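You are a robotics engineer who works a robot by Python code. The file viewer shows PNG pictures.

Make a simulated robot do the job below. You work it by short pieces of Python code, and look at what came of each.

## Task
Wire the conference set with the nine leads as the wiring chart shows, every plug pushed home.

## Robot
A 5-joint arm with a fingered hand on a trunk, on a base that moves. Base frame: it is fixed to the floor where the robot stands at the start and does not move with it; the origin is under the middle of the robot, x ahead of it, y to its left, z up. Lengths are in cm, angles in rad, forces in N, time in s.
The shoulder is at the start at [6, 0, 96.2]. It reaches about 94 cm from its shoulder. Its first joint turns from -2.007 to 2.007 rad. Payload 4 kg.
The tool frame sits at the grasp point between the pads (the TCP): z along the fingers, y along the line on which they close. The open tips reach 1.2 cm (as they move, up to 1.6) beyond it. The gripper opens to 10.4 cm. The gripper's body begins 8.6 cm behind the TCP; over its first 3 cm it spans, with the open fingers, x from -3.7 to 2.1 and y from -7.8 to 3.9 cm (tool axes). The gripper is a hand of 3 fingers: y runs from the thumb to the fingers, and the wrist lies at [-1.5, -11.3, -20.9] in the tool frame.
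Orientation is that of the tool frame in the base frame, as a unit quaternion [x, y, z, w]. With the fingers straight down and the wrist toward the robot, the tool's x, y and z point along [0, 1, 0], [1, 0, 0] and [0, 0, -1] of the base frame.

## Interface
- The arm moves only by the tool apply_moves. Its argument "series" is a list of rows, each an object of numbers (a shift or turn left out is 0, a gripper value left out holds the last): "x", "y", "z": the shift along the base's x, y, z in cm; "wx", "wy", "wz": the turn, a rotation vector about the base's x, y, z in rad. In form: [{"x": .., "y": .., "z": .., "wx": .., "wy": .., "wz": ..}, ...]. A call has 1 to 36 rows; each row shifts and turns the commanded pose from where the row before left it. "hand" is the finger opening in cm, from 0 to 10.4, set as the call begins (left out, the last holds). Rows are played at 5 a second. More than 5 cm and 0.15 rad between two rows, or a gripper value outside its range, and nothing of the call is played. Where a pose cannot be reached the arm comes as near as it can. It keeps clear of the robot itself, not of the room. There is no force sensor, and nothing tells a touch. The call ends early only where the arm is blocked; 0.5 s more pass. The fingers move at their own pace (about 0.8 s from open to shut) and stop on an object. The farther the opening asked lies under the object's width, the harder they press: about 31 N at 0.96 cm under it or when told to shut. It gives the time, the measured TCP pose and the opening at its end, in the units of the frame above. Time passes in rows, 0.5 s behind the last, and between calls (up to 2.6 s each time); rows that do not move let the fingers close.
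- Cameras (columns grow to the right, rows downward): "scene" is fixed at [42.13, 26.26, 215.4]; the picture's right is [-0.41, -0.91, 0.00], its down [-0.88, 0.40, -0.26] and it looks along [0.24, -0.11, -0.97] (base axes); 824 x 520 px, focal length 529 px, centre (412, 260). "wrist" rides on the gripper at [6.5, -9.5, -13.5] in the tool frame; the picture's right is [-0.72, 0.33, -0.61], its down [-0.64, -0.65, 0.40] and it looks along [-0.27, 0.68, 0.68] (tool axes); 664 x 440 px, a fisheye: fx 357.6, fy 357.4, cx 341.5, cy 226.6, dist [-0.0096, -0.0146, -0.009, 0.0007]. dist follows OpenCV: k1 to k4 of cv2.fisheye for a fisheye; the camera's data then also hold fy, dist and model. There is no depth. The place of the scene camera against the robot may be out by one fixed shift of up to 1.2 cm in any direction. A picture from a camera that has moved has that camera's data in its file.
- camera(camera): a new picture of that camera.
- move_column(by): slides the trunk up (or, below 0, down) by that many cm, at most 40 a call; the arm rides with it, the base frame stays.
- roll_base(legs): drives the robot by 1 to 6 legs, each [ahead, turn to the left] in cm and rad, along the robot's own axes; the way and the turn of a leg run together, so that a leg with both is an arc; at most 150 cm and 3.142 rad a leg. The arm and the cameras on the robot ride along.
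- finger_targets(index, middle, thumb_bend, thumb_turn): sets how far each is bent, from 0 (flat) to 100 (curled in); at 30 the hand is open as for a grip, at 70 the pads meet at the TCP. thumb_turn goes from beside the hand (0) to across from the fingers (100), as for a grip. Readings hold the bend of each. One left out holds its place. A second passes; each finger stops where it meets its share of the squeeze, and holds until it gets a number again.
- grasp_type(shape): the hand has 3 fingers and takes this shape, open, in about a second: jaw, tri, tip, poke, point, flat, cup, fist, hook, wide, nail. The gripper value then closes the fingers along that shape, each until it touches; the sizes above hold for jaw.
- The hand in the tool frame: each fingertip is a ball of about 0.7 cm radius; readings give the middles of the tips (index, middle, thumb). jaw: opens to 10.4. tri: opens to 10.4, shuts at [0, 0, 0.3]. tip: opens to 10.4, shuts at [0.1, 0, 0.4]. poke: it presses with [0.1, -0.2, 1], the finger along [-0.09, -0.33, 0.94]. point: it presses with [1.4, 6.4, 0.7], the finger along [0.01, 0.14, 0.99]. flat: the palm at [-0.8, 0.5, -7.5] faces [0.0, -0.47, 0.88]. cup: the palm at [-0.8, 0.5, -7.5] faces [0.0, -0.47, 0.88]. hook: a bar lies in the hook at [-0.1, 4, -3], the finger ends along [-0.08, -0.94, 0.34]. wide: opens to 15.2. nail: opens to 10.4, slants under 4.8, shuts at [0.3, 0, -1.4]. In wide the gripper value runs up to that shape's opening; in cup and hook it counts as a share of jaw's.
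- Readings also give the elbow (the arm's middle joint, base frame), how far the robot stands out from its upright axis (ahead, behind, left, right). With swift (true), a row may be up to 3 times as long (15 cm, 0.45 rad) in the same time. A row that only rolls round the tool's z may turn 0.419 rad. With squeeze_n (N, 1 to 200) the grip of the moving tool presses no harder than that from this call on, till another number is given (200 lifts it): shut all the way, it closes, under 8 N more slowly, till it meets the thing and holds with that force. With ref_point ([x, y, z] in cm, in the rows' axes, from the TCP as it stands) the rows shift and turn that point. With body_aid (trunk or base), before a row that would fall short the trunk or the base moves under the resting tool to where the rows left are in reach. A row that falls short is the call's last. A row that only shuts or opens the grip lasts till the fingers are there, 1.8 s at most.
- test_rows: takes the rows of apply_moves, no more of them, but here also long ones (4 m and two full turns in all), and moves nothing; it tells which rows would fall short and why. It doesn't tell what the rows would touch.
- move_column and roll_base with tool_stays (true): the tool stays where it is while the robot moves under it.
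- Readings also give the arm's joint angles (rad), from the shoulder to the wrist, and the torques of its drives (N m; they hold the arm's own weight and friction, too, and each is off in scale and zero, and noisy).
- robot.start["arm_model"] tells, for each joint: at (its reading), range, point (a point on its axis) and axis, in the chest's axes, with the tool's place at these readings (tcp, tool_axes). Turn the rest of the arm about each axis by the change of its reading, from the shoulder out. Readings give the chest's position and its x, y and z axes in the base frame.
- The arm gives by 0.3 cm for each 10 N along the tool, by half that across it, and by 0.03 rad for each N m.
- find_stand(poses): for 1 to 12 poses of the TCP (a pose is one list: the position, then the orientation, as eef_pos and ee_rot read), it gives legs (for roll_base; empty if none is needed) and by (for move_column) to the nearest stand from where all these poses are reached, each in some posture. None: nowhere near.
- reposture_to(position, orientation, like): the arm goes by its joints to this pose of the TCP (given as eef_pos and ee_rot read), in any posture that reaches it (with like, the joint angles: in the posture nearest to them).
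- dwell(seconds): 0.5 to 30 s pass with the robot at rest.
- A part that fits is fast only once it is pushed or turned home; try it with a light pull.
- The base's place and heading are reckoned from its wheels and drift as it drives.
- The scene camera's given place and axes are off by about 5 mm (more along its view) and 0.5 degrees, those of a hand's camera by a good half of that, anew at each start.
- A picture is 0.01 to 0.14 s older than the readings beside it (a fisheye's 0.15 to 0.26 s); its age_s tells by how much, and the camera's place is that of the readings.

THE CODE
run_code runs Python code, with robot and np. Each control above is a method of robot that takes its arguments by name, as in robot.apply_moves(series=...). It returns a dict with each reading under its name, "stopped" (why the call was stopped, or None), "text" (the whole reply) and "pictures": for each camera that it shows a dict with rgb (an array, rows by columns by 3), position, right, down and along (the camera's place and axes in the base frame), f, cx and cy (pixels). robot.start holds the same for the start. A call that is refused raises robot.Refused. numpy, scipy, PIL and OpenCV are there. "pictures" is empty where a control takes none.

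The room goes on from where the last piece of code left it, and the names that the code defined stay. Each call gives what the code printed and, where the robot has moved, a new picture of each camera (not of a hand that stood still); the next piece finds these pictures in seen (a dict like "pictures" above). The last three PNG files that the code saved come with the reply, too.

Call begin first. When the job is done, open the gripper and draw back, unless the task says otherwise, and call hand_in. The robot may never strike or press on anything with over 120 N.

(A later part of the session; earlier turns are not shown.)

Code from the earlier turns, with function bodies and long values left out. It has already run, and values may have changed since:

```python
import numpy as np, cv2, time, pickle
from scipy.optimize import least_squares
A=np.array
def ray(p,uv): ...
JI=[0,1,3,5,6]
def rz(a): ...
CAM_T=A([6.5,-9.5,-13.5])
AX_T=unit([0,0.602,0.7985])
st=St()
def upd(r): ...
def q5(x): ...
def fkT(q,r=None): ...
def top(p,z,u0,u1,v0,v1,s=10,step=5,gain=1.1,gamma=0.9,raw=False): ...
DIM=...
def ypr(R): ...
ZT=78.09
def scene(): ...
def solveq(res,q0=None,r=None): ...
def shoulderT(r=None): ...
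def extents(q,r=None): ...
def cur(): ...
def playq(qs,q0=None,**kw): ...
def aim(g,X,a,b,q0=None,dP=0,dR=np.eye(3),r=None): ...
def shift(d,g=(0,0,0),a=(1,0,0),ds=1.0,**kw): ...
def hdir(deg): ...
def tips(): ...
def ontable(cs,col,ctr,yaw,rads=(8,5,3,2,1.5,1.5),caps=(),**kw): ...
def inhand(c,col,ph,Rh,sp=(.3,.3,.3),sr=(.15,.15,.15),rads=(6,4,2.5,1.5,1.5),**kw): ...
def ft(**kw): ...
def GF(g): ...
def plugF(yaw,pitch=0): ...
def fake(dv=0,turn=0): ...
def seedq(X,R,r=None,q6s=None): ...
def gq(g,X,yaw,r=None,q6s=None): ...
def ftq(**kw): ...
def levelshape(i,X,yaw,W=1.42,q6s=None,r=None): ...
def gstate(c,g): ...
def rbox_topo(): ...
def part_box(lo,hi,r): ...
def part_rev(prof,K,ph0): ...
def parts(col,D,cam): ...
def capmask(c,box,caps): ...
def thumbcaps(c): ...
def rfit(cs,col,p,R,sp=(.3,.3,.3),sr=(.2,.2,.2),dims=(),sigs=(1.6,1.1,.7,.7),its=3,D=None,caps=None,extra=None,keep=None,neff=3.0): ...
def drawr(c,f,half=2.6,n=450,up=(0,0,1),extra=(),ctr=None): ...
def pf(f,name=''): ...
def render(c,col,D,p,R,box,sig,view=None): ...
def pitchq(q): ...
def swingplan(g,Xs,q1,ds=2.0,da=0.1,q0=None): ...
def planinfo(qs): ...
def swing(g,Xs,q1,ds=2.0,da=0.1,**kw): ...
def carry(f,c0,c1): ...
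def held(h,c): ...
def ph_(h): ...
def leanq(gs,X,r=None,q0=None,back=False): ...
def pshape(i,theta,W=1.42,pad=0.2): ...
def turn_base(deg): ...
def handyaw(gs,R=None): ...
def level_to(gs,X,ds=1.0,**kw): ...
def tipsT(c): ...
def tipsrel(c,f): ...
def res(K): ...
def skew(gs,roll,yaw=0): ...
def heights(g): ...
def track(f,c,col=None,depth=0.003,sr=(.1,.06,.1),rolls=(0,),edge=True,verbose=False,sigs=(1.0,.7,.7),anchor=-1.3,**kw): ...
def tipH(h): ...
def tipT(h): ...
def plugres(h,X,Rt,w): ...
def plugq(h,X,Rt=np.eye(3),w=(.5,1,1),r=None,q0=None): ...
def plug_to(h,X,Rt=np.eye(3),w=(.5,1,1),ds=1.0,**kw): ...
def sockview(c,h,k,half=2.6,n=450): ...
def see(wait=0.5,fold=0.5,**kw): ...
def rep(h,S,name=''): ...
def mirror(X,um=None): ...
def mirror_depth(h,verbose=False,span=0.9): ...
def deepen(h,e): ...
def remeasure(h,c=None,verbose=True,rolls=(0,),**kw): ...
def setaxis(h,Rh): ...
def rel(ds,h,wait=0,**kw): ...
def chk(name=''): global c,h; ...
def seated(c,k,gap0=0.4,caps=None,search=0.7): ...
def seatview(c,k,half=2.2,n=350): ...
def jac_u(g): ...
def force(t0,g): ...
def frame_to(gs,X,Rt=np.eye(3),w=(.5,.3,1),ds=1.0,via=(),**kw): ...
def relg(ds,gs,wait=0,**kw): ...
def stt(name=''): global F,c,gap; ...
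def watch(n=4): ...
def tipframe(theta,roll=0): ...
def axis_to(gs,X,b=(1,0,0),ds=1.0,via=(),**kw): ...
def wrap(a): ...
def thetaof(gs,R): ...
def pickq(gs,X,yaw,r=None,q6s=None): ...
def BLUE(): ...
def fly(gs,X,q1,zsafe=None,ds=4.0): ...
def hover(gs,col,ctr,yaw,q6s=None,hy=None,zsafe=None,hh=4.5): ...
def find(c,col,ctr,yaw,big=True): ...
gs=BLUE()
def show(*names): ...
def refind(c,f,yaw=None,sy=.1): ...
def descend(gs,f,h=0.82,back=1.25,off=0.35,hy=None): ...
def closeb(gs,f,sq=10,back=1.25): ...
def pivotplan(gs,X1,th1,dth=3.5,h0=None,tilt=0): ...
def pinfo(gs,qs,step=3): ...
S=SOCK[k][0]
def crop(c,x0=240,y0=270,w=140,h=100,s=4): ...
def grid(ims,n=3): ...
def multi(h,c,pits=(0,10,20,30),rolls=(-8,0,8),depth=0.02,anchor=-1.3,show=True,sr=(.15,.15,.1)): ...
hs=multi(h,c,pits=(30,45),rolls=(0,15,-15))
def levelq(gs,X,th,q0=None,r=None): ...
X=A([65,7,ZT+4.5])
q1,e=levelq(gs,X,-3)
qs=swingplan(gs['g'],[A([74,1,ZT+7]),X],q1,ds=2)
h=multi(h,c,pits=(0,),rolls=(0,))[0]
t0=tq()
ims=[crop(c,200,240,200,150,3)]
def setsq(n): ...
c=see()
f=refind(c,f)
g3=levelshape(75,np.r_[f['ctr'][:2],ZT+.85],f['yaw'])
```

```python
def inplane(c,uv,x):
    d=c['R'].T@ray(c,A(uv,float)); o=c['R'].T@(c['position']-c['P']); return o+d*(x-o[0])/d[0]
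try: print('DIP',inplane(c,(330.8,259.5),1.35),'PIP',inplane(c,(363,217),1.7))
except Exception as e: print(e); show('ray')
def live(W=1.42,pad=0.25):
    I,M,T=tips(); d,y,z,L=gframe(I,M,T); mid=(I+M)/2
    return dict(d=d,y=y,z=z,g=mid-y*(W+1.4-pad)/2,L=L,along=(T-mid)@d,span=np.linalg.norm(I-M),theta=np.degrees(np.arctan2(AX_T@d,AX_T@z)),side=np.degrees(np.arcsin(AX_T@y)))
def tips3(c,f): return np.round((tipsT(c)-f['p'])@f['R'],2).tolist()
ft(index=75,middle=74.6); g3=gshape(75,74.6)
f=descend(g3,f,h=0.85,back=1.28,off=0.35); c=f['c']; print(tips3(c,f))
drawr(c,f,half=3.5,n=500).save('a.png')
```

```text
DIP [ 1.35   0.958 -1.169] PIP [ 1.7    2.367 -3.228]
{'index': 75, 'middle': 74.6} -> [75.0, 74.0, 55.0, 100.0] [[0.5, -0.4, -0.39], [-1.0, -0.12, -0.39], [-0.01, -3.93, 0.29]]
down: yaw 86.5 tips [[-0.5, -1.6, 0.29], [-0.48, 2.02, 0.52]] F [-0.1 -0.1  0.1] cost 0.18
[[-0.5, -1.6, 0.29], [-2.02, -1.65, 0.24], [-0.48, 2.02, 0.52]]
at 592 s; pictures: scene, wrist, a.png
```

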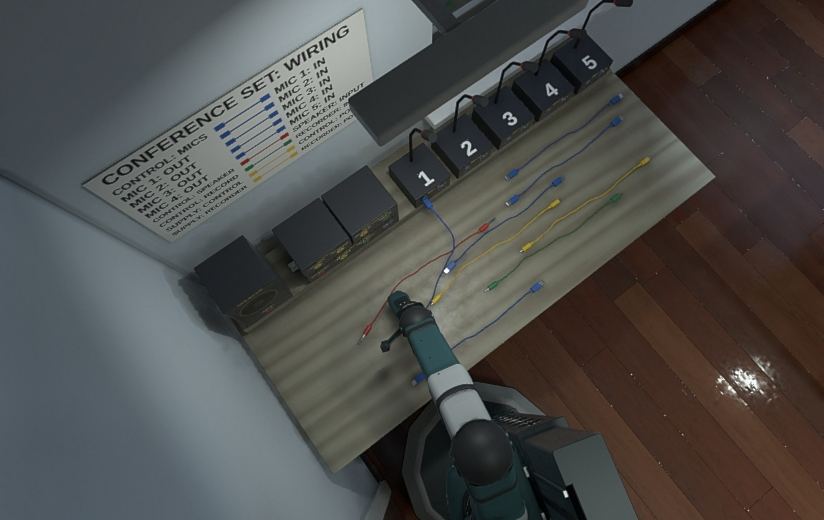

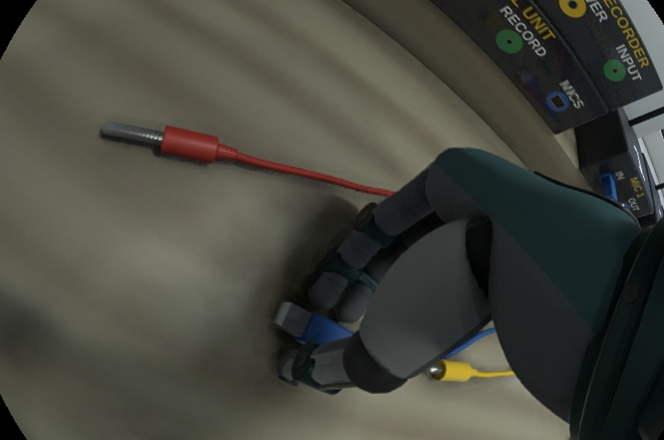

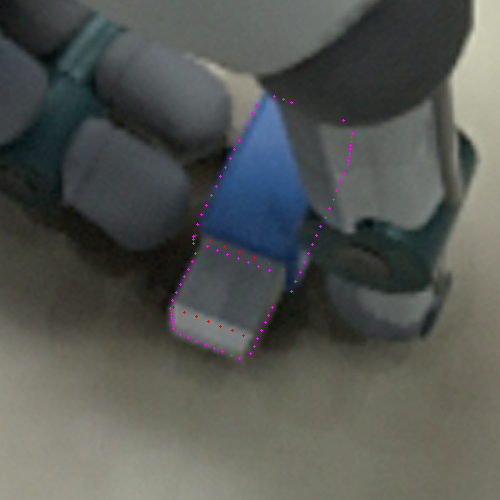

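```python
shift(f['R'][:,1]*0.28-f['R'][:,0]*0.05,g=g3['g'],a=g3['y'],ds=0.3,squeeze_n=18); ft(thumb_bend=64); c=see(0.5)
h=refind(c,f); ph_(h); ims=[crop(c)]
shift([0,0,2.5],g=g3['g'],a=g3['y'],ds=0.8); c=see(); h=track(h,c,edge=False,depth=.03); ph_(h); ims.append(crop(c)); print(st.r['fingertips'])
ft(middle=76.5,index=74); c=see(); h=track(h,c,edge=False,depth=.03,sr=(.15,.15,.1)); ph_(h); ims.append(crop(c)); print(st.r['fingertips']); L=live(); print({k:np.round(L[k],2) for k in('theta','side','L','along','span')})
ims.append(drawr(c,h,half=3,n=400))
grid(ims,2).save('a.png')
```

```text
{'thumb_bend': 64} -> [75.0, 74.0, 69.0, 100.0] [[0.53, -0.4, -0.28], [-1.18, 0.02, -0.32], [-0.18, -2.72, 0.52]]
  held: tip [ 1.777 -1.509  0.233] axis [ 0.997 -0.074  0.004] theta -2.5 side 22.3 ypr [82.2  0.1 -0.1] cost 0.38 I,M,T [[-0.31, -1.11, 0.24], [-2.04, -1.4, 0.19], [-0.83, 1.36, 0.17]]
  held: tip [ 1.792 -1.573  0.209] axis [ 0.995 -0.101 -0.011] theta -4.3 side 21.4 ypr [83.6  1.3 -0.9] cost 0.41 I,M,T [[-0.35, -1.14, 0.21], [-2.09, -1.39, 0.2], [-0.82, 1.35, 0.2]]
[[0.53, -0.4, -0.28], [-1.18, 0.02, -0.32], [-0.17, -2.73, 0.4]]
{'middle': 76.5, 'index': 74} -> [75.0, 75.0, 67.0, 100.0] [[0.77, -0.45, -0.34], [-1.0, -0.19, -0.59], [-0.17, -2.73, 0.4]]
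  held: tip [ 1.732 -1.41   0.434] axis [ 0.995 -0.015  0.096] theta 4.1 side 18.6 ypr [80.4 -5.9 -3.8] cost 0.59 I,M,T [[-0.12, -1.11, 0.48], [-1.91, -1.38, 0.43], [-0.94, 1.25, 0.29]]
[[0.69, -0.49, -0.48], [-1.09, -0.19, -0.69], [-0.25, -2.66, 0.37]]
{'theta': np.float64(-0.42), 'side': np.float64(14.8), 'L': np.float64(2.47), 'along': np.float64(0.44), 'span': np.float64(1.82)}
at 597 s; pictures: scene, wrist, a.png
```

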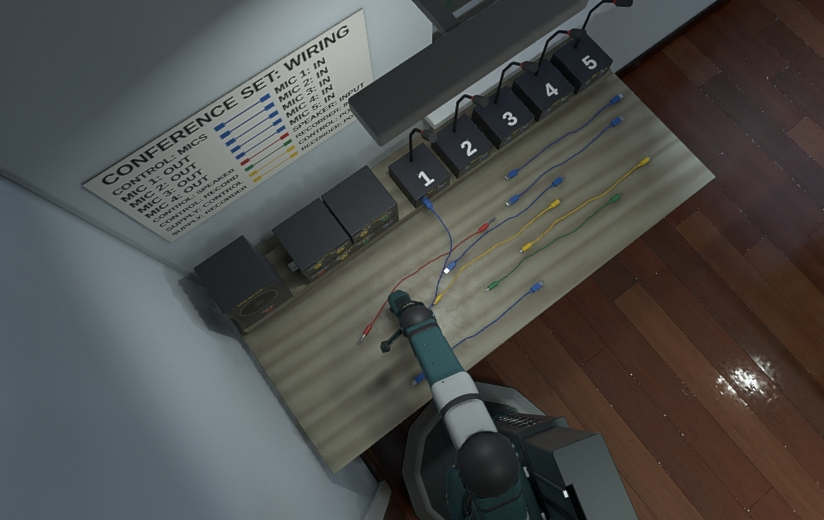

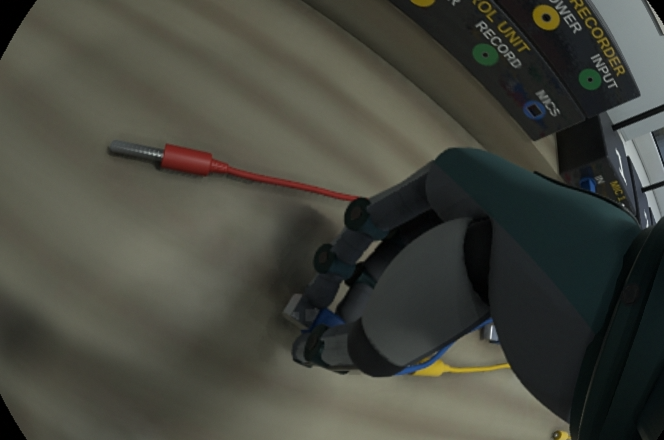

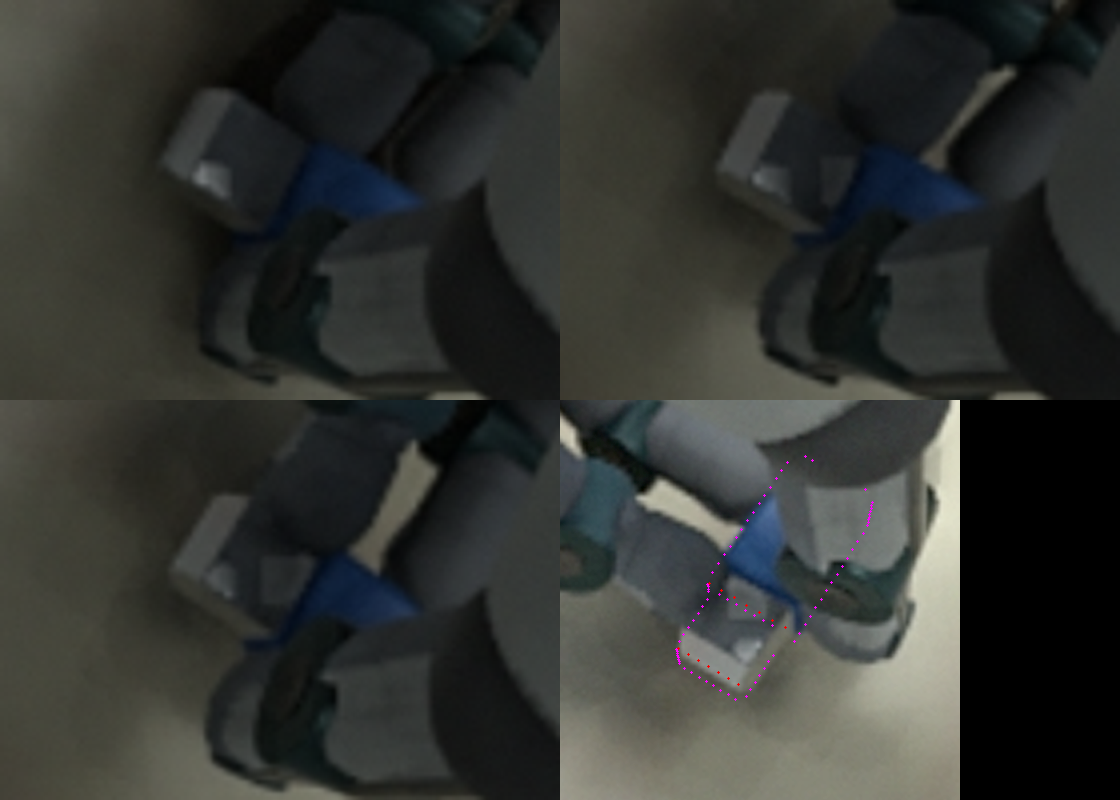

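```python
shift([0,0,-2.35],g=g3['g'],a=g3['y'],ds=0.6,squeeze_n=200); ft(thumb_bend=44); ft(index=73,middle=73)
shift([0,0,4.5],g=g3['g'],a=g3['y'],ds=1.0); c=see(); f=find(c,'b',f['ctr'],f['yaw']); pf(f)
for tu in (100,98,96,94,92,96,100):
    ft(thumb_turn=tu,thumb_bend=56,index=68,middle=68); ft(thumb_bend=44)
for i,m in ((73,77),(73,78),(72,77),(74,78),(72,76)): ft(index=i,middle=m)
```

```text
{'thumb_bend': 44} -> [74.0, 76.0, 53.0, 100.0] [[0.47, -0.38, -0.15], [-1.02, -0.33, -0.79], [-0.09, -4.14, 0.31]]
{'index': 73, 'middle': 73} -> [73.0, 73.0, 54.0, 100.0] [[0.59, -0.08, 0.01], [-0.97, 0.13, -0.22], [-0.09, -4.14, 0.31]]
 front [64.633  7.488 78.693] ypr [77.7 -0.1  0. ] n 1816 cost 0.37 sd [0.007 0.01  0.002] [0.2 0.2 0.3]
{'thumb_turn': 100, 'thumb_bend': 56, 'index': 68, 'middle': 68} -> [69.0, 68.0, 56.0, 100.0] [[0.57, 0.97, 0.39], [-1.08, 1.08, 0.37], [0.0, -2.55, 0.24]]
{'thumb_bend': 44} -> [69.0, 68.0, 48.0, 100.0] [[0.57, 0.97, 0.39], [-1.08, 1.08, 0.37], [0.0, -4.1, 0.31]]
{'thumb_turn': 98, 'thumb_bend': 56, 'index': 68, 'middle': 68} -> [69.0, 68.0, 56.0, 99.0] [[0.57, 0.97, 0.39], [-1.08, 1.08, 0.37], [0.29, -2.67, 0.26]]
{'thumb_bend': 44} -> [69.0, 68.0, 48.0, 98.0] [[0.57, 0.97, 0.39], [-1.08, 1.08, 0.37], [0.27, -4.22, 0.25]]
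{'thumb_turn': 96, 'thumb_bend': 56, 'index': 68, 'middle': 68} -> [69.0, 68.0, 56.0, 98.0] [[0.57, 0.97, 0.39], [-1.08, 1.08, 0.37], [0.49, -2.74, 0.25]]
{'thumb_bend': 44} -> [69.0, 68.0, 48.0, 97.0] [[0.57, 0.97, 0.39], [-1.08, 1.08, 0.37], [0.47, -4.22, 0.34]]
{'thumb_turn': 94, 'thumb_bend': 56, 'index': 68, 'middle': 68} -> [69.0, 68.0, 57.0, 96.0] [[0.57, 0.97, 0.39], [-1.08, 1.08, 0.37], [0.73, -2.68, 0.29]]
{'thumb_bend': 44} -> [69.0, 68.0, 47.0, 95.0] [[0.57, 0.97, 0.39], [-1.08, 1.08, 0.37], [0.75, -4.29, 0.27]]
{'thumb_turn': 92, 'thumb_bend': 56, 'index': 68, 'middle': 68} -> [69.0, 68.0, 56.0, 95.0] [[0.57, 0.97, 0.39], [-1.08, 1.08, 0.37], [1.12, -2.82, 0.27]]
{'thumb_bend': 44} -> [69.0, 68.0, 49.0, 94.0] [[0.57, 0.97, 0.39], [-1.08, 1.08, 0.37], [1.14, -4.29, 0.3]]
{'thumb_turn': 96, 'thumb_bend': 56, 'index': 68, 'middle': 68} -> [69.0, 68.0, 55.0, 98.0] [[0.57, 0.97, 0.39], [-1.08, 1.08, 0.37], [0.51, -2.7, 0.26]]
{'thumb_bend': 44} -> [69.0, 68.0, 50.0, 97.0] [[0.57, 0.97, 0.39], [-1.08, 1.08, 0.37], [0.57, -4.19, 0.3]]
{'thumb_turn': 100, 'thumb_bend': 56, 'index': 68, 'middle': 68} -> [69.0, 68.0, 56.0, 100.0] [[0.57, 0.97, 0.39], [-1.08, 1.08, 0.37], [-0.02, -2.7, 0.29]]
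{'thumb_bend': 44} -> [69.0, 68.0, 48.0, 100.0] [[0.57, 0.97, 0.39], [-1.08, 1.08, 0.37], [-0.05, -4.14, 0.31]]
{'index': 73, 'middle': 77} -> [73.0, 77.0, 51.0, 100.0] [[0.59, -0.03, 0.04], [-0.95, -0.58, -0.91], [-0.05, -4.14, 0.31]]
{'index': 73, 'middle': 78} -> [73.0, 78.0, 52.0, 100.0] [[0.59, -0.03, 0.04], [-0.94, -0.68, -1.2], [-0.05, -4.14, 0.31]]
{'index': 72, 'middle': 77} -> [72.0, 77.0, 52.0, 100.0] [[0.61, 0.25, 0.25], [-0.98, -0.67, -0.95], [-0.05, -4.14, 0.31]]
{'index': 74, 'middle': 78} -> [74.0, 78.0, 52.0, 100.0] [[0.66, -0.25, -0.18], [-1.04, -0.73, -1.22], [-0.05, -4.14, 0.31]]
{'index': 72, 'middle': 76} -> [72.0, 76.0, 52.0, 100.0] [[0.56, 0.16, 0.12], [-0.98, -0.54, -0.88], [-0.05, -4.14, 0.31]]
at 622 s; pictures: scene, wrist
```

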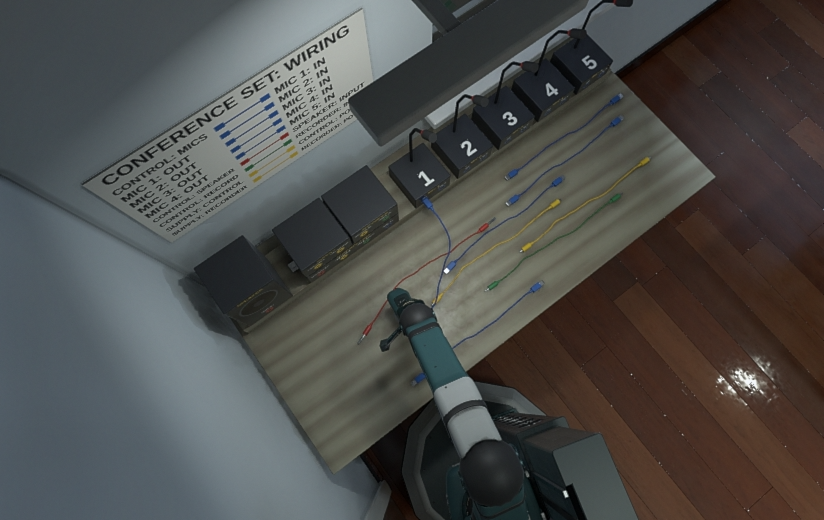

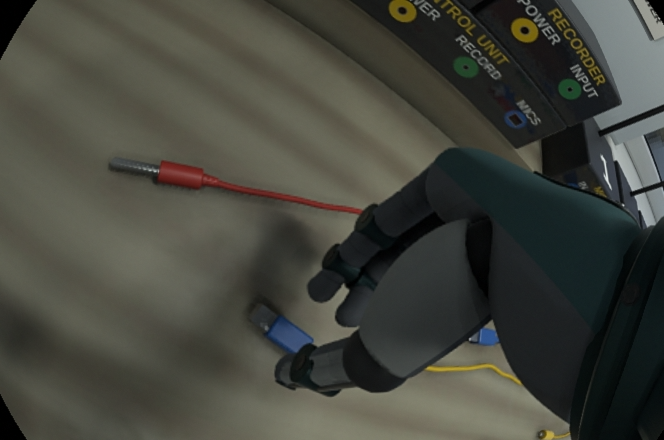

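```python
src='''
def setsq(n): return upd(robot.apply_moves(series=[dict(x=0)],squeeze_n=n))
def live(W=1.42,pad=0.25):
    I,M,T=tips(); d,y,z,L=gframe(I,M,T); mid=(I+M)/2
    return dict(d=d,y=y,z=z,g=mid-y*(W+1.4-pad)/2,L=L,along=(T-mid)@d,span=np.linalg.norm(I-M),theta=np.degrees(np.arctan2(AX_T@d,AX_T@z)),side=np.degrees(np.arcsin(AX_T@y)))
def tips3(c,f): return np.round((tipsT(c)-f['p'])@f['R'],2).tolist()
def tri3(i,m,col='b',xi=-0.9,xt=-1.45,I=None,M=None,rho=0.62):
    """three-point grip: index on the right side at xi, middle on the side or the rear corner, thumb on the left at xt"""
    from scipy.optimize import brentq
    I=fI(i) if I is None else I; M=fM(m) if M is None else M
    w,L,rr=(0.72,2.58,.145) if col=='b' else (0.61,2.52,.07); span=np.linalg.norm(I-M); i2=A([xi,w+rho])
    if xi-span>-L+rr: m2=A([xi-span,w+rho]); ang=0
    else:
        arc=lambda a:A([-L+rr-(rr+rho)*np.sin(a),w-rr+(rr+rho)*np.cos(a)])
        ang=brentq(lambda a:np.linalg.norm(arc(a)-i2)-span,0,1.3); m2=arc(ang)
    t2=A([xt,-w-rho]); a,b=np.linalg.norm(t2-i2),np.linalg.norm(t2-m2)
    s=least_squares(lambda x:[np.linalg.norm(A([x[0],x[1],.3])-I)-a,np.linalg.norm(A([x[0],x[1],.3])-M)-b],[.3,-2.5]).x
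    if s[0]<0: s=A([0,brentq(lambda y:gframe(I,M,A([0,y,.3]))[3]-2*(w+rho),-5,-1)])
    T=A([s[0],s[1],.3]); e1,e2,z,_=gframe(I,M,T); al=np.arctan2(*(i2-m2)[::-1])
    d=e1*np.cos(al)-e2*np.sin(al); y=np.cross(z,d); g=I+d*(-1.3-xi)-y*(w+rho)
    th=np.degrees(np.arctan2(AX_T@d,AX_T@z)); sd=np.degrees(np.arcsin(AX_T@y))
    return dict(d=d,y=y,z=z,g=g,i=i,m=m,col=col,xi=xi,xt=(T-g)@d-1.3,turn=100-s[0]/.132,tb=70+(s[1]+.82)/.1315,theta=th,side=sd,off=np.degrees(np.arctan2(AX_T@y,AX_T@d)),corner=np.degrees(ang),span=span,rho=rho,w=w)
def pg(g): print('  shape i %.1f m %.1f turn %.1f tb %.1f | theta %.1f side %.1f off %.1f corner %.0f xt %.2f span %.2f'%tuple(g[k] for k in('i','m','turn','tb','theta','side','off','corner','xt','span')))
def setshape(g,op=12):
    setsq(200); ftq(index=g['i'],middle=g['m'],thumb_bend=g['tb']-op,thumb_turn=g['turn']); ftq(index=g['i'],middle=g['m'],thumb_bend=g['tb']-op,thumb_turn=g['turn'])
def close3(g,f,sq=12,more=9):
    c=f['c']; T=A(tips3(c,f)); d=f['R'][:,1]*(-(g['w']+.66)-T[0,1])+f['R'][:,0]*np.clip(g['xi']-T[0,0],-.4,.4); d[2]=0
    shift(d,g=g['g'],a=g['y'],ds=0.3); ftq(thumb_bend=g['tb']-3); setsq(sq); ftq(thumb_bend=g['tb']+more); c=see(0.6)
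    h=refind(c,f); ph_(h); return h
'''
open('lib36.py','w').write(src); exec(src)
for i,m in((75,75),(75,75.5),(74,76),(74,77),(73,76.5),(73,77),(73,78),(73.5,78),(74,78.5),(72,77),(72,76),(71,76),(71,77)): pg(tri3(i,m))
g3=tri3(75,75,xi=-0.85); q,e,pit=gq(g3,np.r_[f['ctr'][:2],ZT+.85],f['yaw']); print(q[JI],e,pit)
setshape(g3); print(st.r['fingertips'])
f=descend(g3,f,h=0.85,back=1.3,off=0.3); print(tips3(f['c'],f))
h=close3(g3,f,sq=14); c=h['c']; print(st.r['fingertips']); ims=[crop(c)]
shift([0,0,3.5],g=g3['g'],a=g3['y'],ds=0.8); c=see(); h=track(h,c,edge=False,depth=.03); ph_(h); ims.append(crop(c)); grid(ims,2).save('a.png')
```

```text
shape i 75.0 m 75.0 turn 100.0 tb 54.0 | theta 1.0 side 22.7 off 87.6 corner 1 xt -1.12 span 1.55
  shape i 75.0 m 75.5 turn 100.0 tb 53.9 | theta 6.3 side 22.2 off 75.0 corner 1 xt -1.21 span 1.55
  shape i 74.0 m 76.0 turn 98.7 tb 54.7 | theta 21.4 side 23.4 off 49.9 corner 8 xt -1.45 span 1.65
  shape i 74.0 m 77.0 turn 97.8 tb 54.6 | theta 29.8 side 22.0 off 39.1 corner 16 xt -1.45 span 1.75
  shape i 73.0 m 76.5 turn 95.7 tb 56.0 | theta 34.1 side 25.0 off 39.7 corner 22 xt -1.45 span 1.83
  shape i 73.0 m 77.0 turn 95.4 tb 56.0 | theta 37.4 side 24.4 off 36.8 corner 28 xt -1.45 span 1.90
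  shape i 73.0 m 78.0 turn 95.7 tb 56.0 | theta 42.4 side 23.6 off 32.9 corner 42 xt -1.45 span 2.06
  shape i 73.5 m 78.0 turn 96.5 tb 55.2 | theta 39.7 side 22.2 off 32.6 corner 34 xt -1.45 span 1.97
  shape i 74.0 m 78.5 turn 97.6 tb 54.6 | theta 39.3 side 20.4 off 30.4 corner 34 xt -1.45 span 1.97
  shape i 72.0 m 77.0 turn 93.6 tb 57.8 | theta 43.1 side 26.6 off 36.3 corner 43 xt -1.45 span 2.07
  shape i 72.0 m 76.0 turn 93.7 tb 57.8 | theta 37.9 side 27.5 off 40.3 corner 29 xt -1.45 span 1.91
  shape i 71.0 m 76.0 turn 91.9 tb 59.8 | theta 43.3 side 29.2 off 39.2 corner 45 xt -1.45 span 2.09
  shape i 71.0 m 77.0 turn 92.8 tb 59.7 | theta 46.4 side 29.0 off 37.4 corner 64 xt -1.45 span 2.26
[1.539 0.381 2.066 0.297 0.076] 0.00011850333158314186 -2.254549530454038
[[0.55, -0.44, -0.37], [-1.01, -0.32, -0.61], [-0.02, -4.41, 0.3]]
down: yaw 77.8 tips [[-0.95, -1.63, 0.34], [-1.05, 2.43, 0.64]] F [-0.3  0.1  0.2] cost 0.32
[[-0.95, -1.63, 0.34], [-2.52, -1.62, 0.5], [-1.05, 2.43, 0.64]]
  held: tip [ 2.238 -1.731  0.392] axis [ 0.989 -0.138  0.061] theta -2.1 side 22.6 ypr [79.5  0.  -0. ] cost 0.59 I,M,T [[-0.82, -1.47, 0.17], [-2.45, -1.36, 0.22], [-1.14, 1.22, 0.04]]
[[0.64, -0.11, -0.24], [-0.98, 0.0, -0.36], [-0.08, -2.61, 0.51]]
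  held: tip [ 2.317 -1.713  0.222] axis [ 0.993 -0.114 -0.03 ] theta -5.5 side 16.4 ypr [76.8  4.8 -6.5] cost 0.50 I,M,T [[-0.8, -1.24, 0.22], [-2.54, -1.18, 0.42], [-1.37, 1.45, 0.43]]
at 632 s; pictures: scene, wrist, a.png
```

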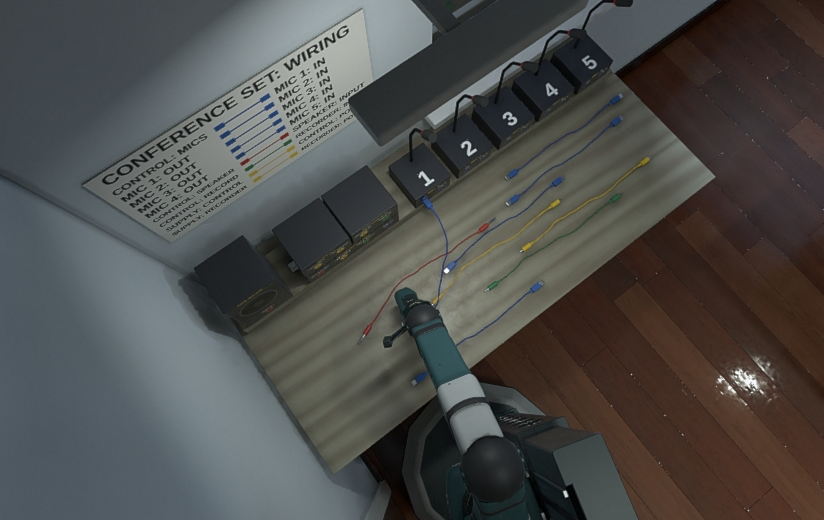

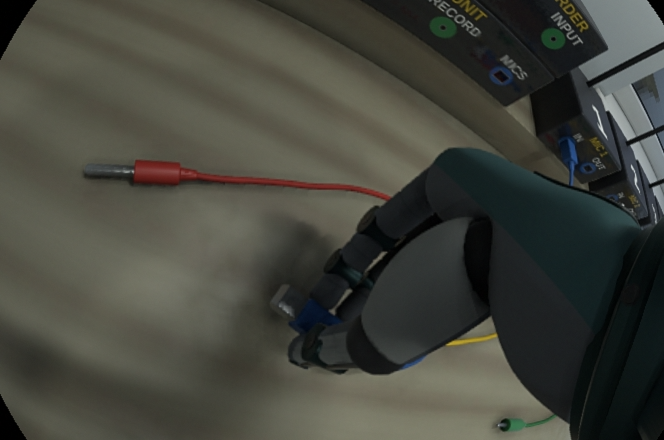

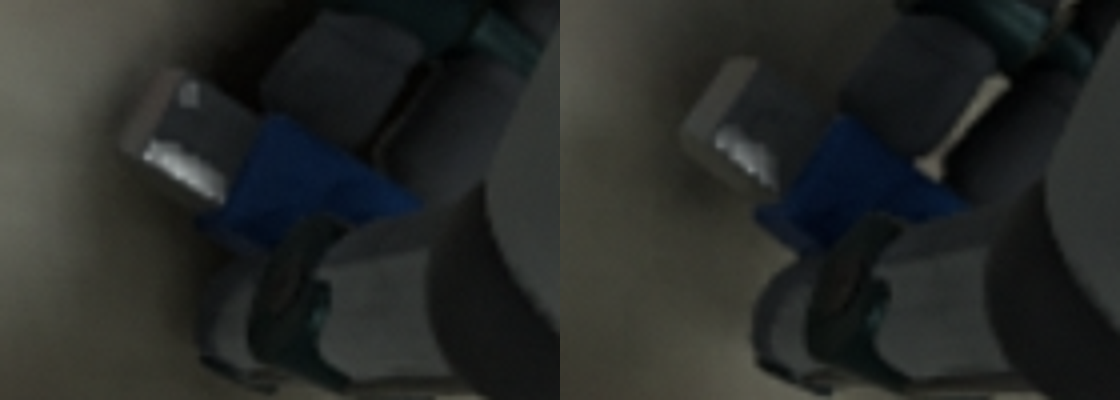

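```python
src='''
def knuck():
    """points of the hand that may touch the table: (tool point, radius)"""
    T=tips(); b=st.r['bend']; out=[(T[0],.7),(T[1],.7),(T[2],.7)]
    for j in (0,1):
        a=np.radians(60+(b[j]-75)*3.0); out.append((T[j]+1.57*A([.05,np.sin(a),-np.cos(a)]),.85))
    return out
def lowest(P,R): return min((P+R@p)[2]-r for p,r in knuck())-ZT
'''
open('lib37.py','w').write(src); exec(src)
gm=h['ph']-h['Rh'][:,0]*1.3; dh=h['Rh'][:,0]
for yaw,pit in((5,0),(5,6),(5,12),(0,10)):
    X=A([77.5,3,ZT+3.5]); q1,e=aim(gm,X,dh,hdir(yaw)*np.cos(np.radians(pit))+A([0,0,np.sin(np.radians(pit))]),q5([1.5,.7,1.5,.9,1.4])); P1,R1=fkT(q1)
    print(q1[JI],e,ypr(R1@h['Rh']),'low',lowest(P1,R1),'cam',P1+R1@CAM_T,extents(q1))
```

```text
[1.591 0.857 1.142 1.244 1.237] 0.00031540584541911443 [ 5.     0.    18.736] low 2.205439648268012 cam [85.504  0.745 96.689] (np.float64(79.20446080529574), np.float64(87.90686552153487), np.float64(6.661761805527556))
[1.591 0.77  1.296 1.063 1.239] 0.00030359789023215455 [ 5.     6.    16.155] low 2.3799592842090505 cam [83.818  1.283 97.535] (np.float64(79.29587183380889), np.float64(86.31868556980992), np.float64(6.7276041168314995))
[1.591 0.695 1.434 0.885 1.246] 0.0002823748703861817 [ 5.    12.    13.582] low 2.4051485426770967 cam [82.046  1.816 98.175] (np.float64(79.18577203949268), np.float64(84.62129496689272), np.float64(6.788514439209881))
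[1.591 0.709 1.409 0.938 1.33 ] 0.00029426699023726854 [ 0.    10.    14.905] low 2.385441365611115 cam [82.509  1.072 97.97 ] (np.float64(79.20525413198943), np.float64(85.10459379227751), np.float64(6.7580754967986465))
at 632 s; pictures: none, as the robot has not moved
```

```python
swing(gm,[A([70,5.5,ZT+4.5]),X],q1,ds=1.5); c=see(); h=track(h,c,edge=False,depth=.03); ph_(h); ims=[crop(c,200,220,200,150,3)]
t0=tq(); shift([0,0,-(lowest(*cur())-0.12)],g=gm,a=dh,ds=0.5); c=see(); print(force(t0,gm),lowest(*cur())); h=track(h,c,edge=False,depth=.03); ph_(h); ims.append(crop(c,200,220,200,150,3))
setsq(200); ftq(thumb_bend=44); c=see(); ims.append(crop(c,200,220,200,150,3))
shift([-1,0,4],g=gm,a=dh,ds=1.0); c=see(); ims.append(crop(c,200,220,200,150,3))
grid(ims,2).save('a.png'); Sc=scene(); top(Sc,ZT+.5,55,92,-35,25,s=14).save('top.png')
```

```text
held: tip [ 2.269 -1.54   0.197] axis [ 0.999 -0.022 -0.041] theta -2.9 side 23.5 ypr [-5.   7.4 22.4] cost 0.38 I,M,T [[-0.64, -1.2, 0.35], [-2.37, -1.27, 0.53], [-1.44, 1.44, 0.24]]
[ 1.515 -0.964 -3.702] 0.4252894433062693
  held: tip [ 2.137 -1.227  0.316] axis [0.995 0.092 0.049] theta 5.9 side 24.0 ypr [-7.3 -0.6 23.2] cost 0.32 I,M,T [[-0.54, -1.23, 0.39], [-2.06, -1.23, 0.51], [-1.53, 1.39, 0.01]]
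at 642 s; pictures: scene, wrist, a.png, top.png
```

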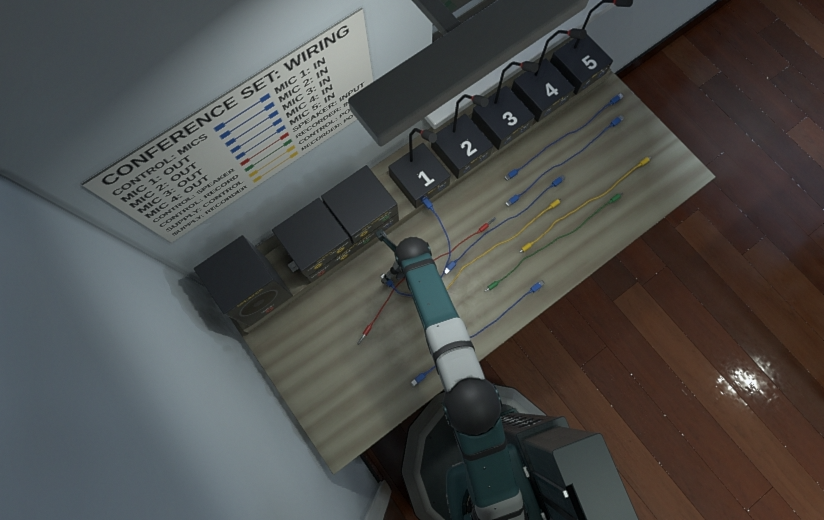

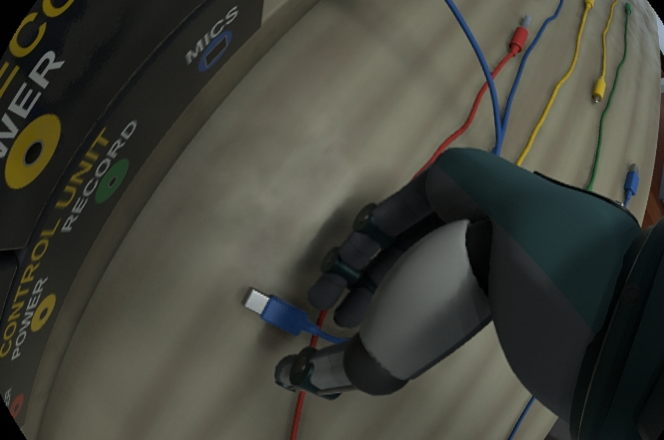

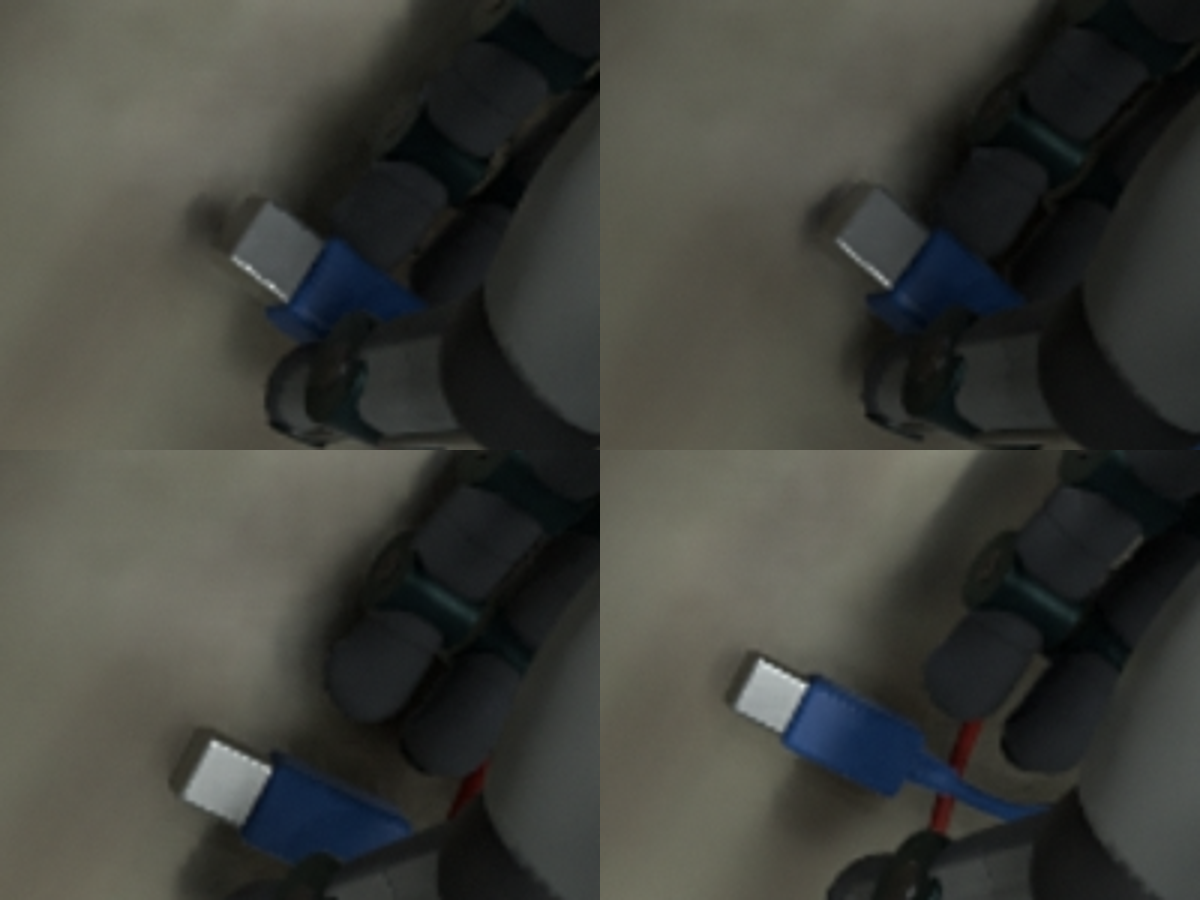

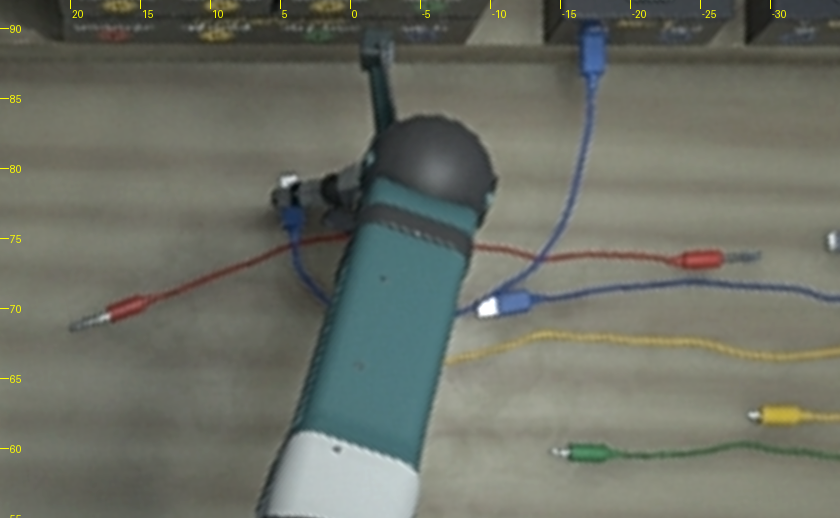

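```python
f=find(c,'b',A([77,4.3]),8); pf(f); print(f['ctr'])
fr=rfit([c],'b',f['p'],f['R'],sp=(.3,.3,.1),sr=(.2,.1,.1)); pf(fr)
d=f['ctr'][:2]-shoulderT()[:2]; print('az',np.degrees(np.arctan2(d[1],d[0])))
for i,m,xi,xt in((73,77,-.7,-1.4),(73.5,78,-.7,-1.4),(74,78.5,-.7,-1.4),(74,78,-.7,-1.4),(74.5,79,-.7,-1.4),(73,78,-.65,-1.4),(74,79,-.7,-1.4)):
    g=tri3(i,m,xi=xi,xt=xt); pg(g); q,e,yw=leanq(g,np.r_[f['ctr'][:2],ZT+.85]); q2,e2,yw2=leanq(g,S-A([2.5,0,0]))
    Mk=fM(m)+1.57*A([.05,np.sin(np.radians(60+(m-75)*3)),-np.cos(np.radians(60+(m-75)*3))])
    print('     pick yaw %.1f socket yaw %.1f  DIP below %.2f'%(yw,yw2,(Mk-g['g'])@g['z']))
grid([drawr(c,f,half=3,n=450),drawr(c,fr,half=3,n=450)],2).save('a.png')
```

```text
front [78.336  4.263 78.689] ypr [ 5.7 -0.2  0.1] n 1838 cost 0.49 sd [0.004 0.004 0.002] [0.2 0.2 0.2]
[77.072  4.137 78.693]
 front [78.313  4.284 78.552] ypr [ 6.  -3.1 -0.2] n 1839 cost 0.58 sd [0.004 0.006 0.029] [0.6 0.4 0.2]
az -12.348324916367046
  shape i 73.0 m 77.0 turn 95.8 tb 55.7 | theta 38.0 side 22.7 off 34.2 corner 12 xt -1.40 span 1.90
     pick yaw 17.2 socket yaw 12.6  DIP below -0.45
  shape i 73.5 m 78.0 turn 96.6 tb 55.0 | theta 40.5 side 20.4 off 29.7 corner 18 xt -1.40 span 1.97
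     pick yaw 12.5 socket yaw 8.0  DIP below -0.30
  shape i 74.0 m 78.5 turn 97.7 tb 54.3 | theta 40.0 side 18.5 off 27.5 corner 17 xt -1.40 span 1.97
     pick yaw 10.3 socket yaw 5.7  DIP below -0.18
  shape i 74.0 m 78.0 turn 97.8 tb 54.3 | theta 37.1 side 19.1 off 29.9 corner 11 xt -1.40 span 1.89
     pick yaw 12.7 socket yaw 8.1  DIP below -0.22
  shape i 74.5 m 79.0 turn 98.9 tb 53.8 | theta 39.4 side 16.5 off 25.0 corner 17 xt -1.40 span 1.96
     pick yaw 7.7 socket yaw 3.1  DIP below -0.05
  shape i 73.0 m 78.0 turn 95.6 tb 55.6 | theta 43.7 side 20.9 off 28.9 corner 21 xt -1.40 span 2.06
     pick yaw 11.8 socket yaw 7.2  DIP below -0.38
  shape i 74.0 m 79.0 turn 97.8 tb 54.3 | theta 42.5 side 18.0 off 25.7 corner 24 xt -1.40 span 2.05
     pick yaw 8.4 socket yaw 3.8  DIP below -0.13
at 642 s; pictures: a.png
```

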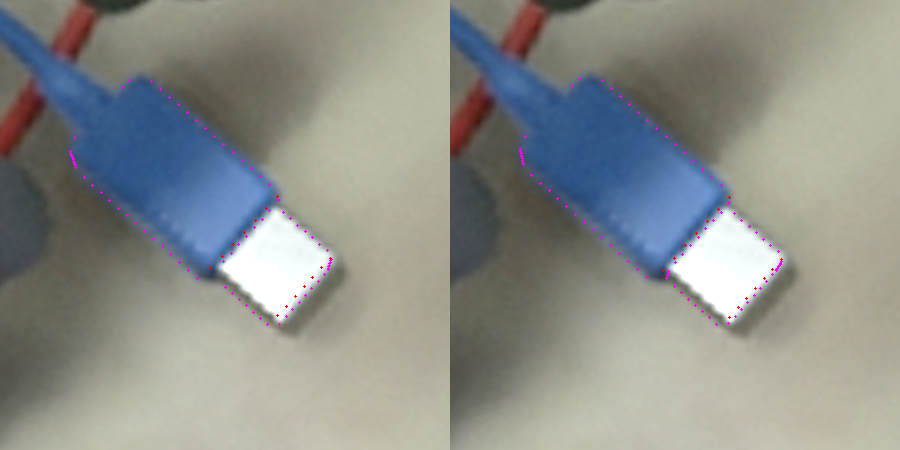

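```python
g3=tri3(74.8,79.2,xi=-.72,xt=-1.4); pg(g3); setshape(g3); print(st.r['fingertips'],fI(74.8),fM(79.2))
def tgt3(f,z,off=0.3):
    X=f['p']-f['R'][:,0]*1.3-f['R'][:,1]*off; X[2]=ZT+z; return X
X=tgt3(f,4); q1,e,yw=leanq(g3,X); print(q1[JI],e,yw); swing(g3['g'],[X],q1,ds=2); c=see(); f=refind(c,f); pf(f)
level_to(g3,tgt3(f,2.0),ds=1); c=see(); t0=tq(); f=refind(c,f); pf(f); print(tips3(c,f))
level_to(g3,tgt3(f,0.92),ds=0.4); c=see(); f=refind(c,f); pf(f); print(tips3(c,f),force(t0,g3['g']),lowest(c['P'],c['R']))
grid([crop(c),drawr(c,f,half=3,n=400)],2).save('a.png')
```

```text
shape i 74.8 m 79.2 turn 99.6 tb 53.5 | theta 38.5 side 15.6 off 24.1 corner 17 xt -1.40 span 1.94
[[0.64, -0.13, -0.23], [-1.01, -0.86, -1.43], [0.15, -4.64, 0.3]] [ 0.544 -0.327 -0.292] [-0.983 -0.826 -1.389]
[ 1.58   0.486  1.987 -0.049  1.227] 9.904119302461822e-08 6.478157100010241
 front [78.32   4.262 78.695] ypr [ 4.2  0.1 -0.7] n 1366 cost 0.79 sd [0.004 0.003 0.002] [0.2 0.2 0.2]
 front [78.317  4.257 78.695] ypr [ 4.   0.2 -0.8] n 1910 cost 0.73 sd [0.003 0.002 0.002] [0.2 0.2 0.2]
[[-0.48, -1.74, 1.35], [-2.64, -1.63, 1.42], [-1.83, 2.57, 1.98]]
 front [78.311  4.247 78.695] ypr [ 5.   0.1 -0.8] n 2158 cost 0.69 sd [0.003 0.003 0.002] [0.2 0.2 0.1]
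[[-0.48, -1.9, 0.64], [-2.48, -1.66, 0.67], [-1.79, 2.43, 1.22]] [-0.691 -3.748 -7.726] 0.45089690919346026
at 649 s; pictures: scene, wrist, a.png
```

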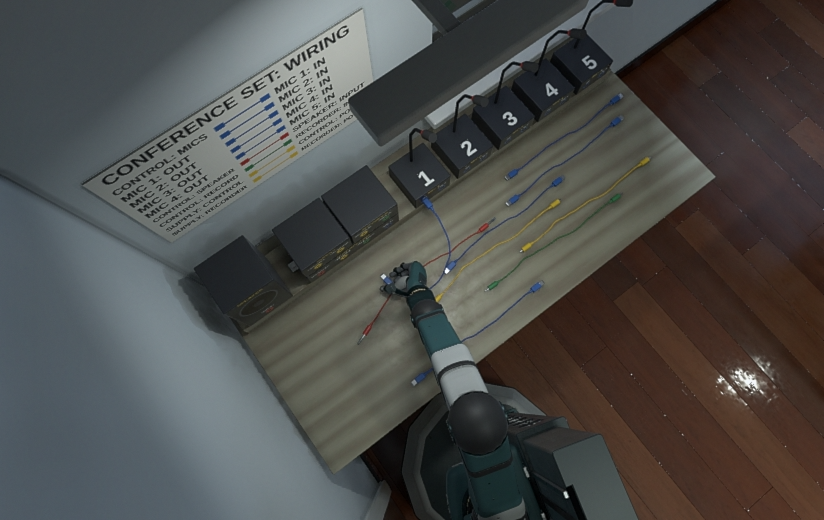

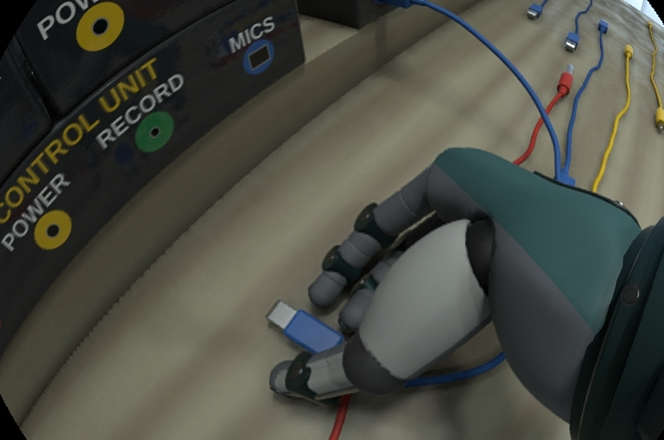

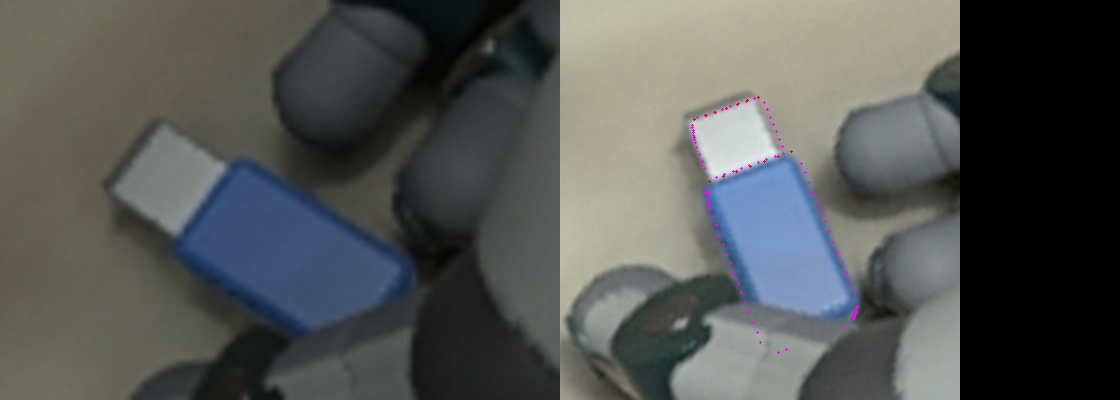

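```python
shift([0,0,1.0],g=g3['g'],a=g3['z'],ds=0.5); c2=see()
D90=dict(DIM['b'],wb=0.61,hb=0.72,wt=0.46,ht=0.57); ims=[]
for cc in (st.log[-5],c,c2):
    for D,z in((DIM['b'],.605),(D90,.72)):
        p=f['p'].copy(); p[2]=ZT+z
        ff=rfit([cc],'b',p,rz(np.radians(5)),sp=(.3,.3,.002),sr=(.004,.004,.1),D=D); pf(ff); 
        if cc is not c: ims.append(drawr(cc,ff,half=2.5,n=450))
grid(ims,2).save('a.png')
```

```text
front [78.336  4.257 78.695] ypr [ 5.5 -0.5  0. ] n 1843 cost 0.63 sd [0.003 0.003 0.002] [0.2 0.2 0.2]
 front [78.315  4.31  78.81 ] ypr [ 6.  -0.4 -0. ] n 1673 cost 0.78 sd [0.003 0.003 0.002] [0.2 0.2 0.2]
 front [78.311  4.246 78.695] ypr [ 5.1  0.  -0.8] n 2171 cost 0.69 sd [0.003 0.003 0.002] [0.2 0.2 0.1]
 front [78.224  4.286 78.81 ] ypr [ 8.  -0.1 -0. ] n 1959 cost 0.43 sd [0.004 0.002 0.002] [0.2 0.2 0.2]
 front [78.317  4.245 78.694] ypr [ 4.8  0.2 -0.8] n 2004 cost 0.73 sd [0.004 0.003 0.002] [0.2 0.2 0.1]
 front [78.237  4.279 78.81 ] ypr [ 8.6  0.  -0.1] n 1813 cost 0.50 sd [0.004 0.002 0.002] [0.2 0.2 0.2]
at 650 s; pictures: scene, wrist, a.png
```

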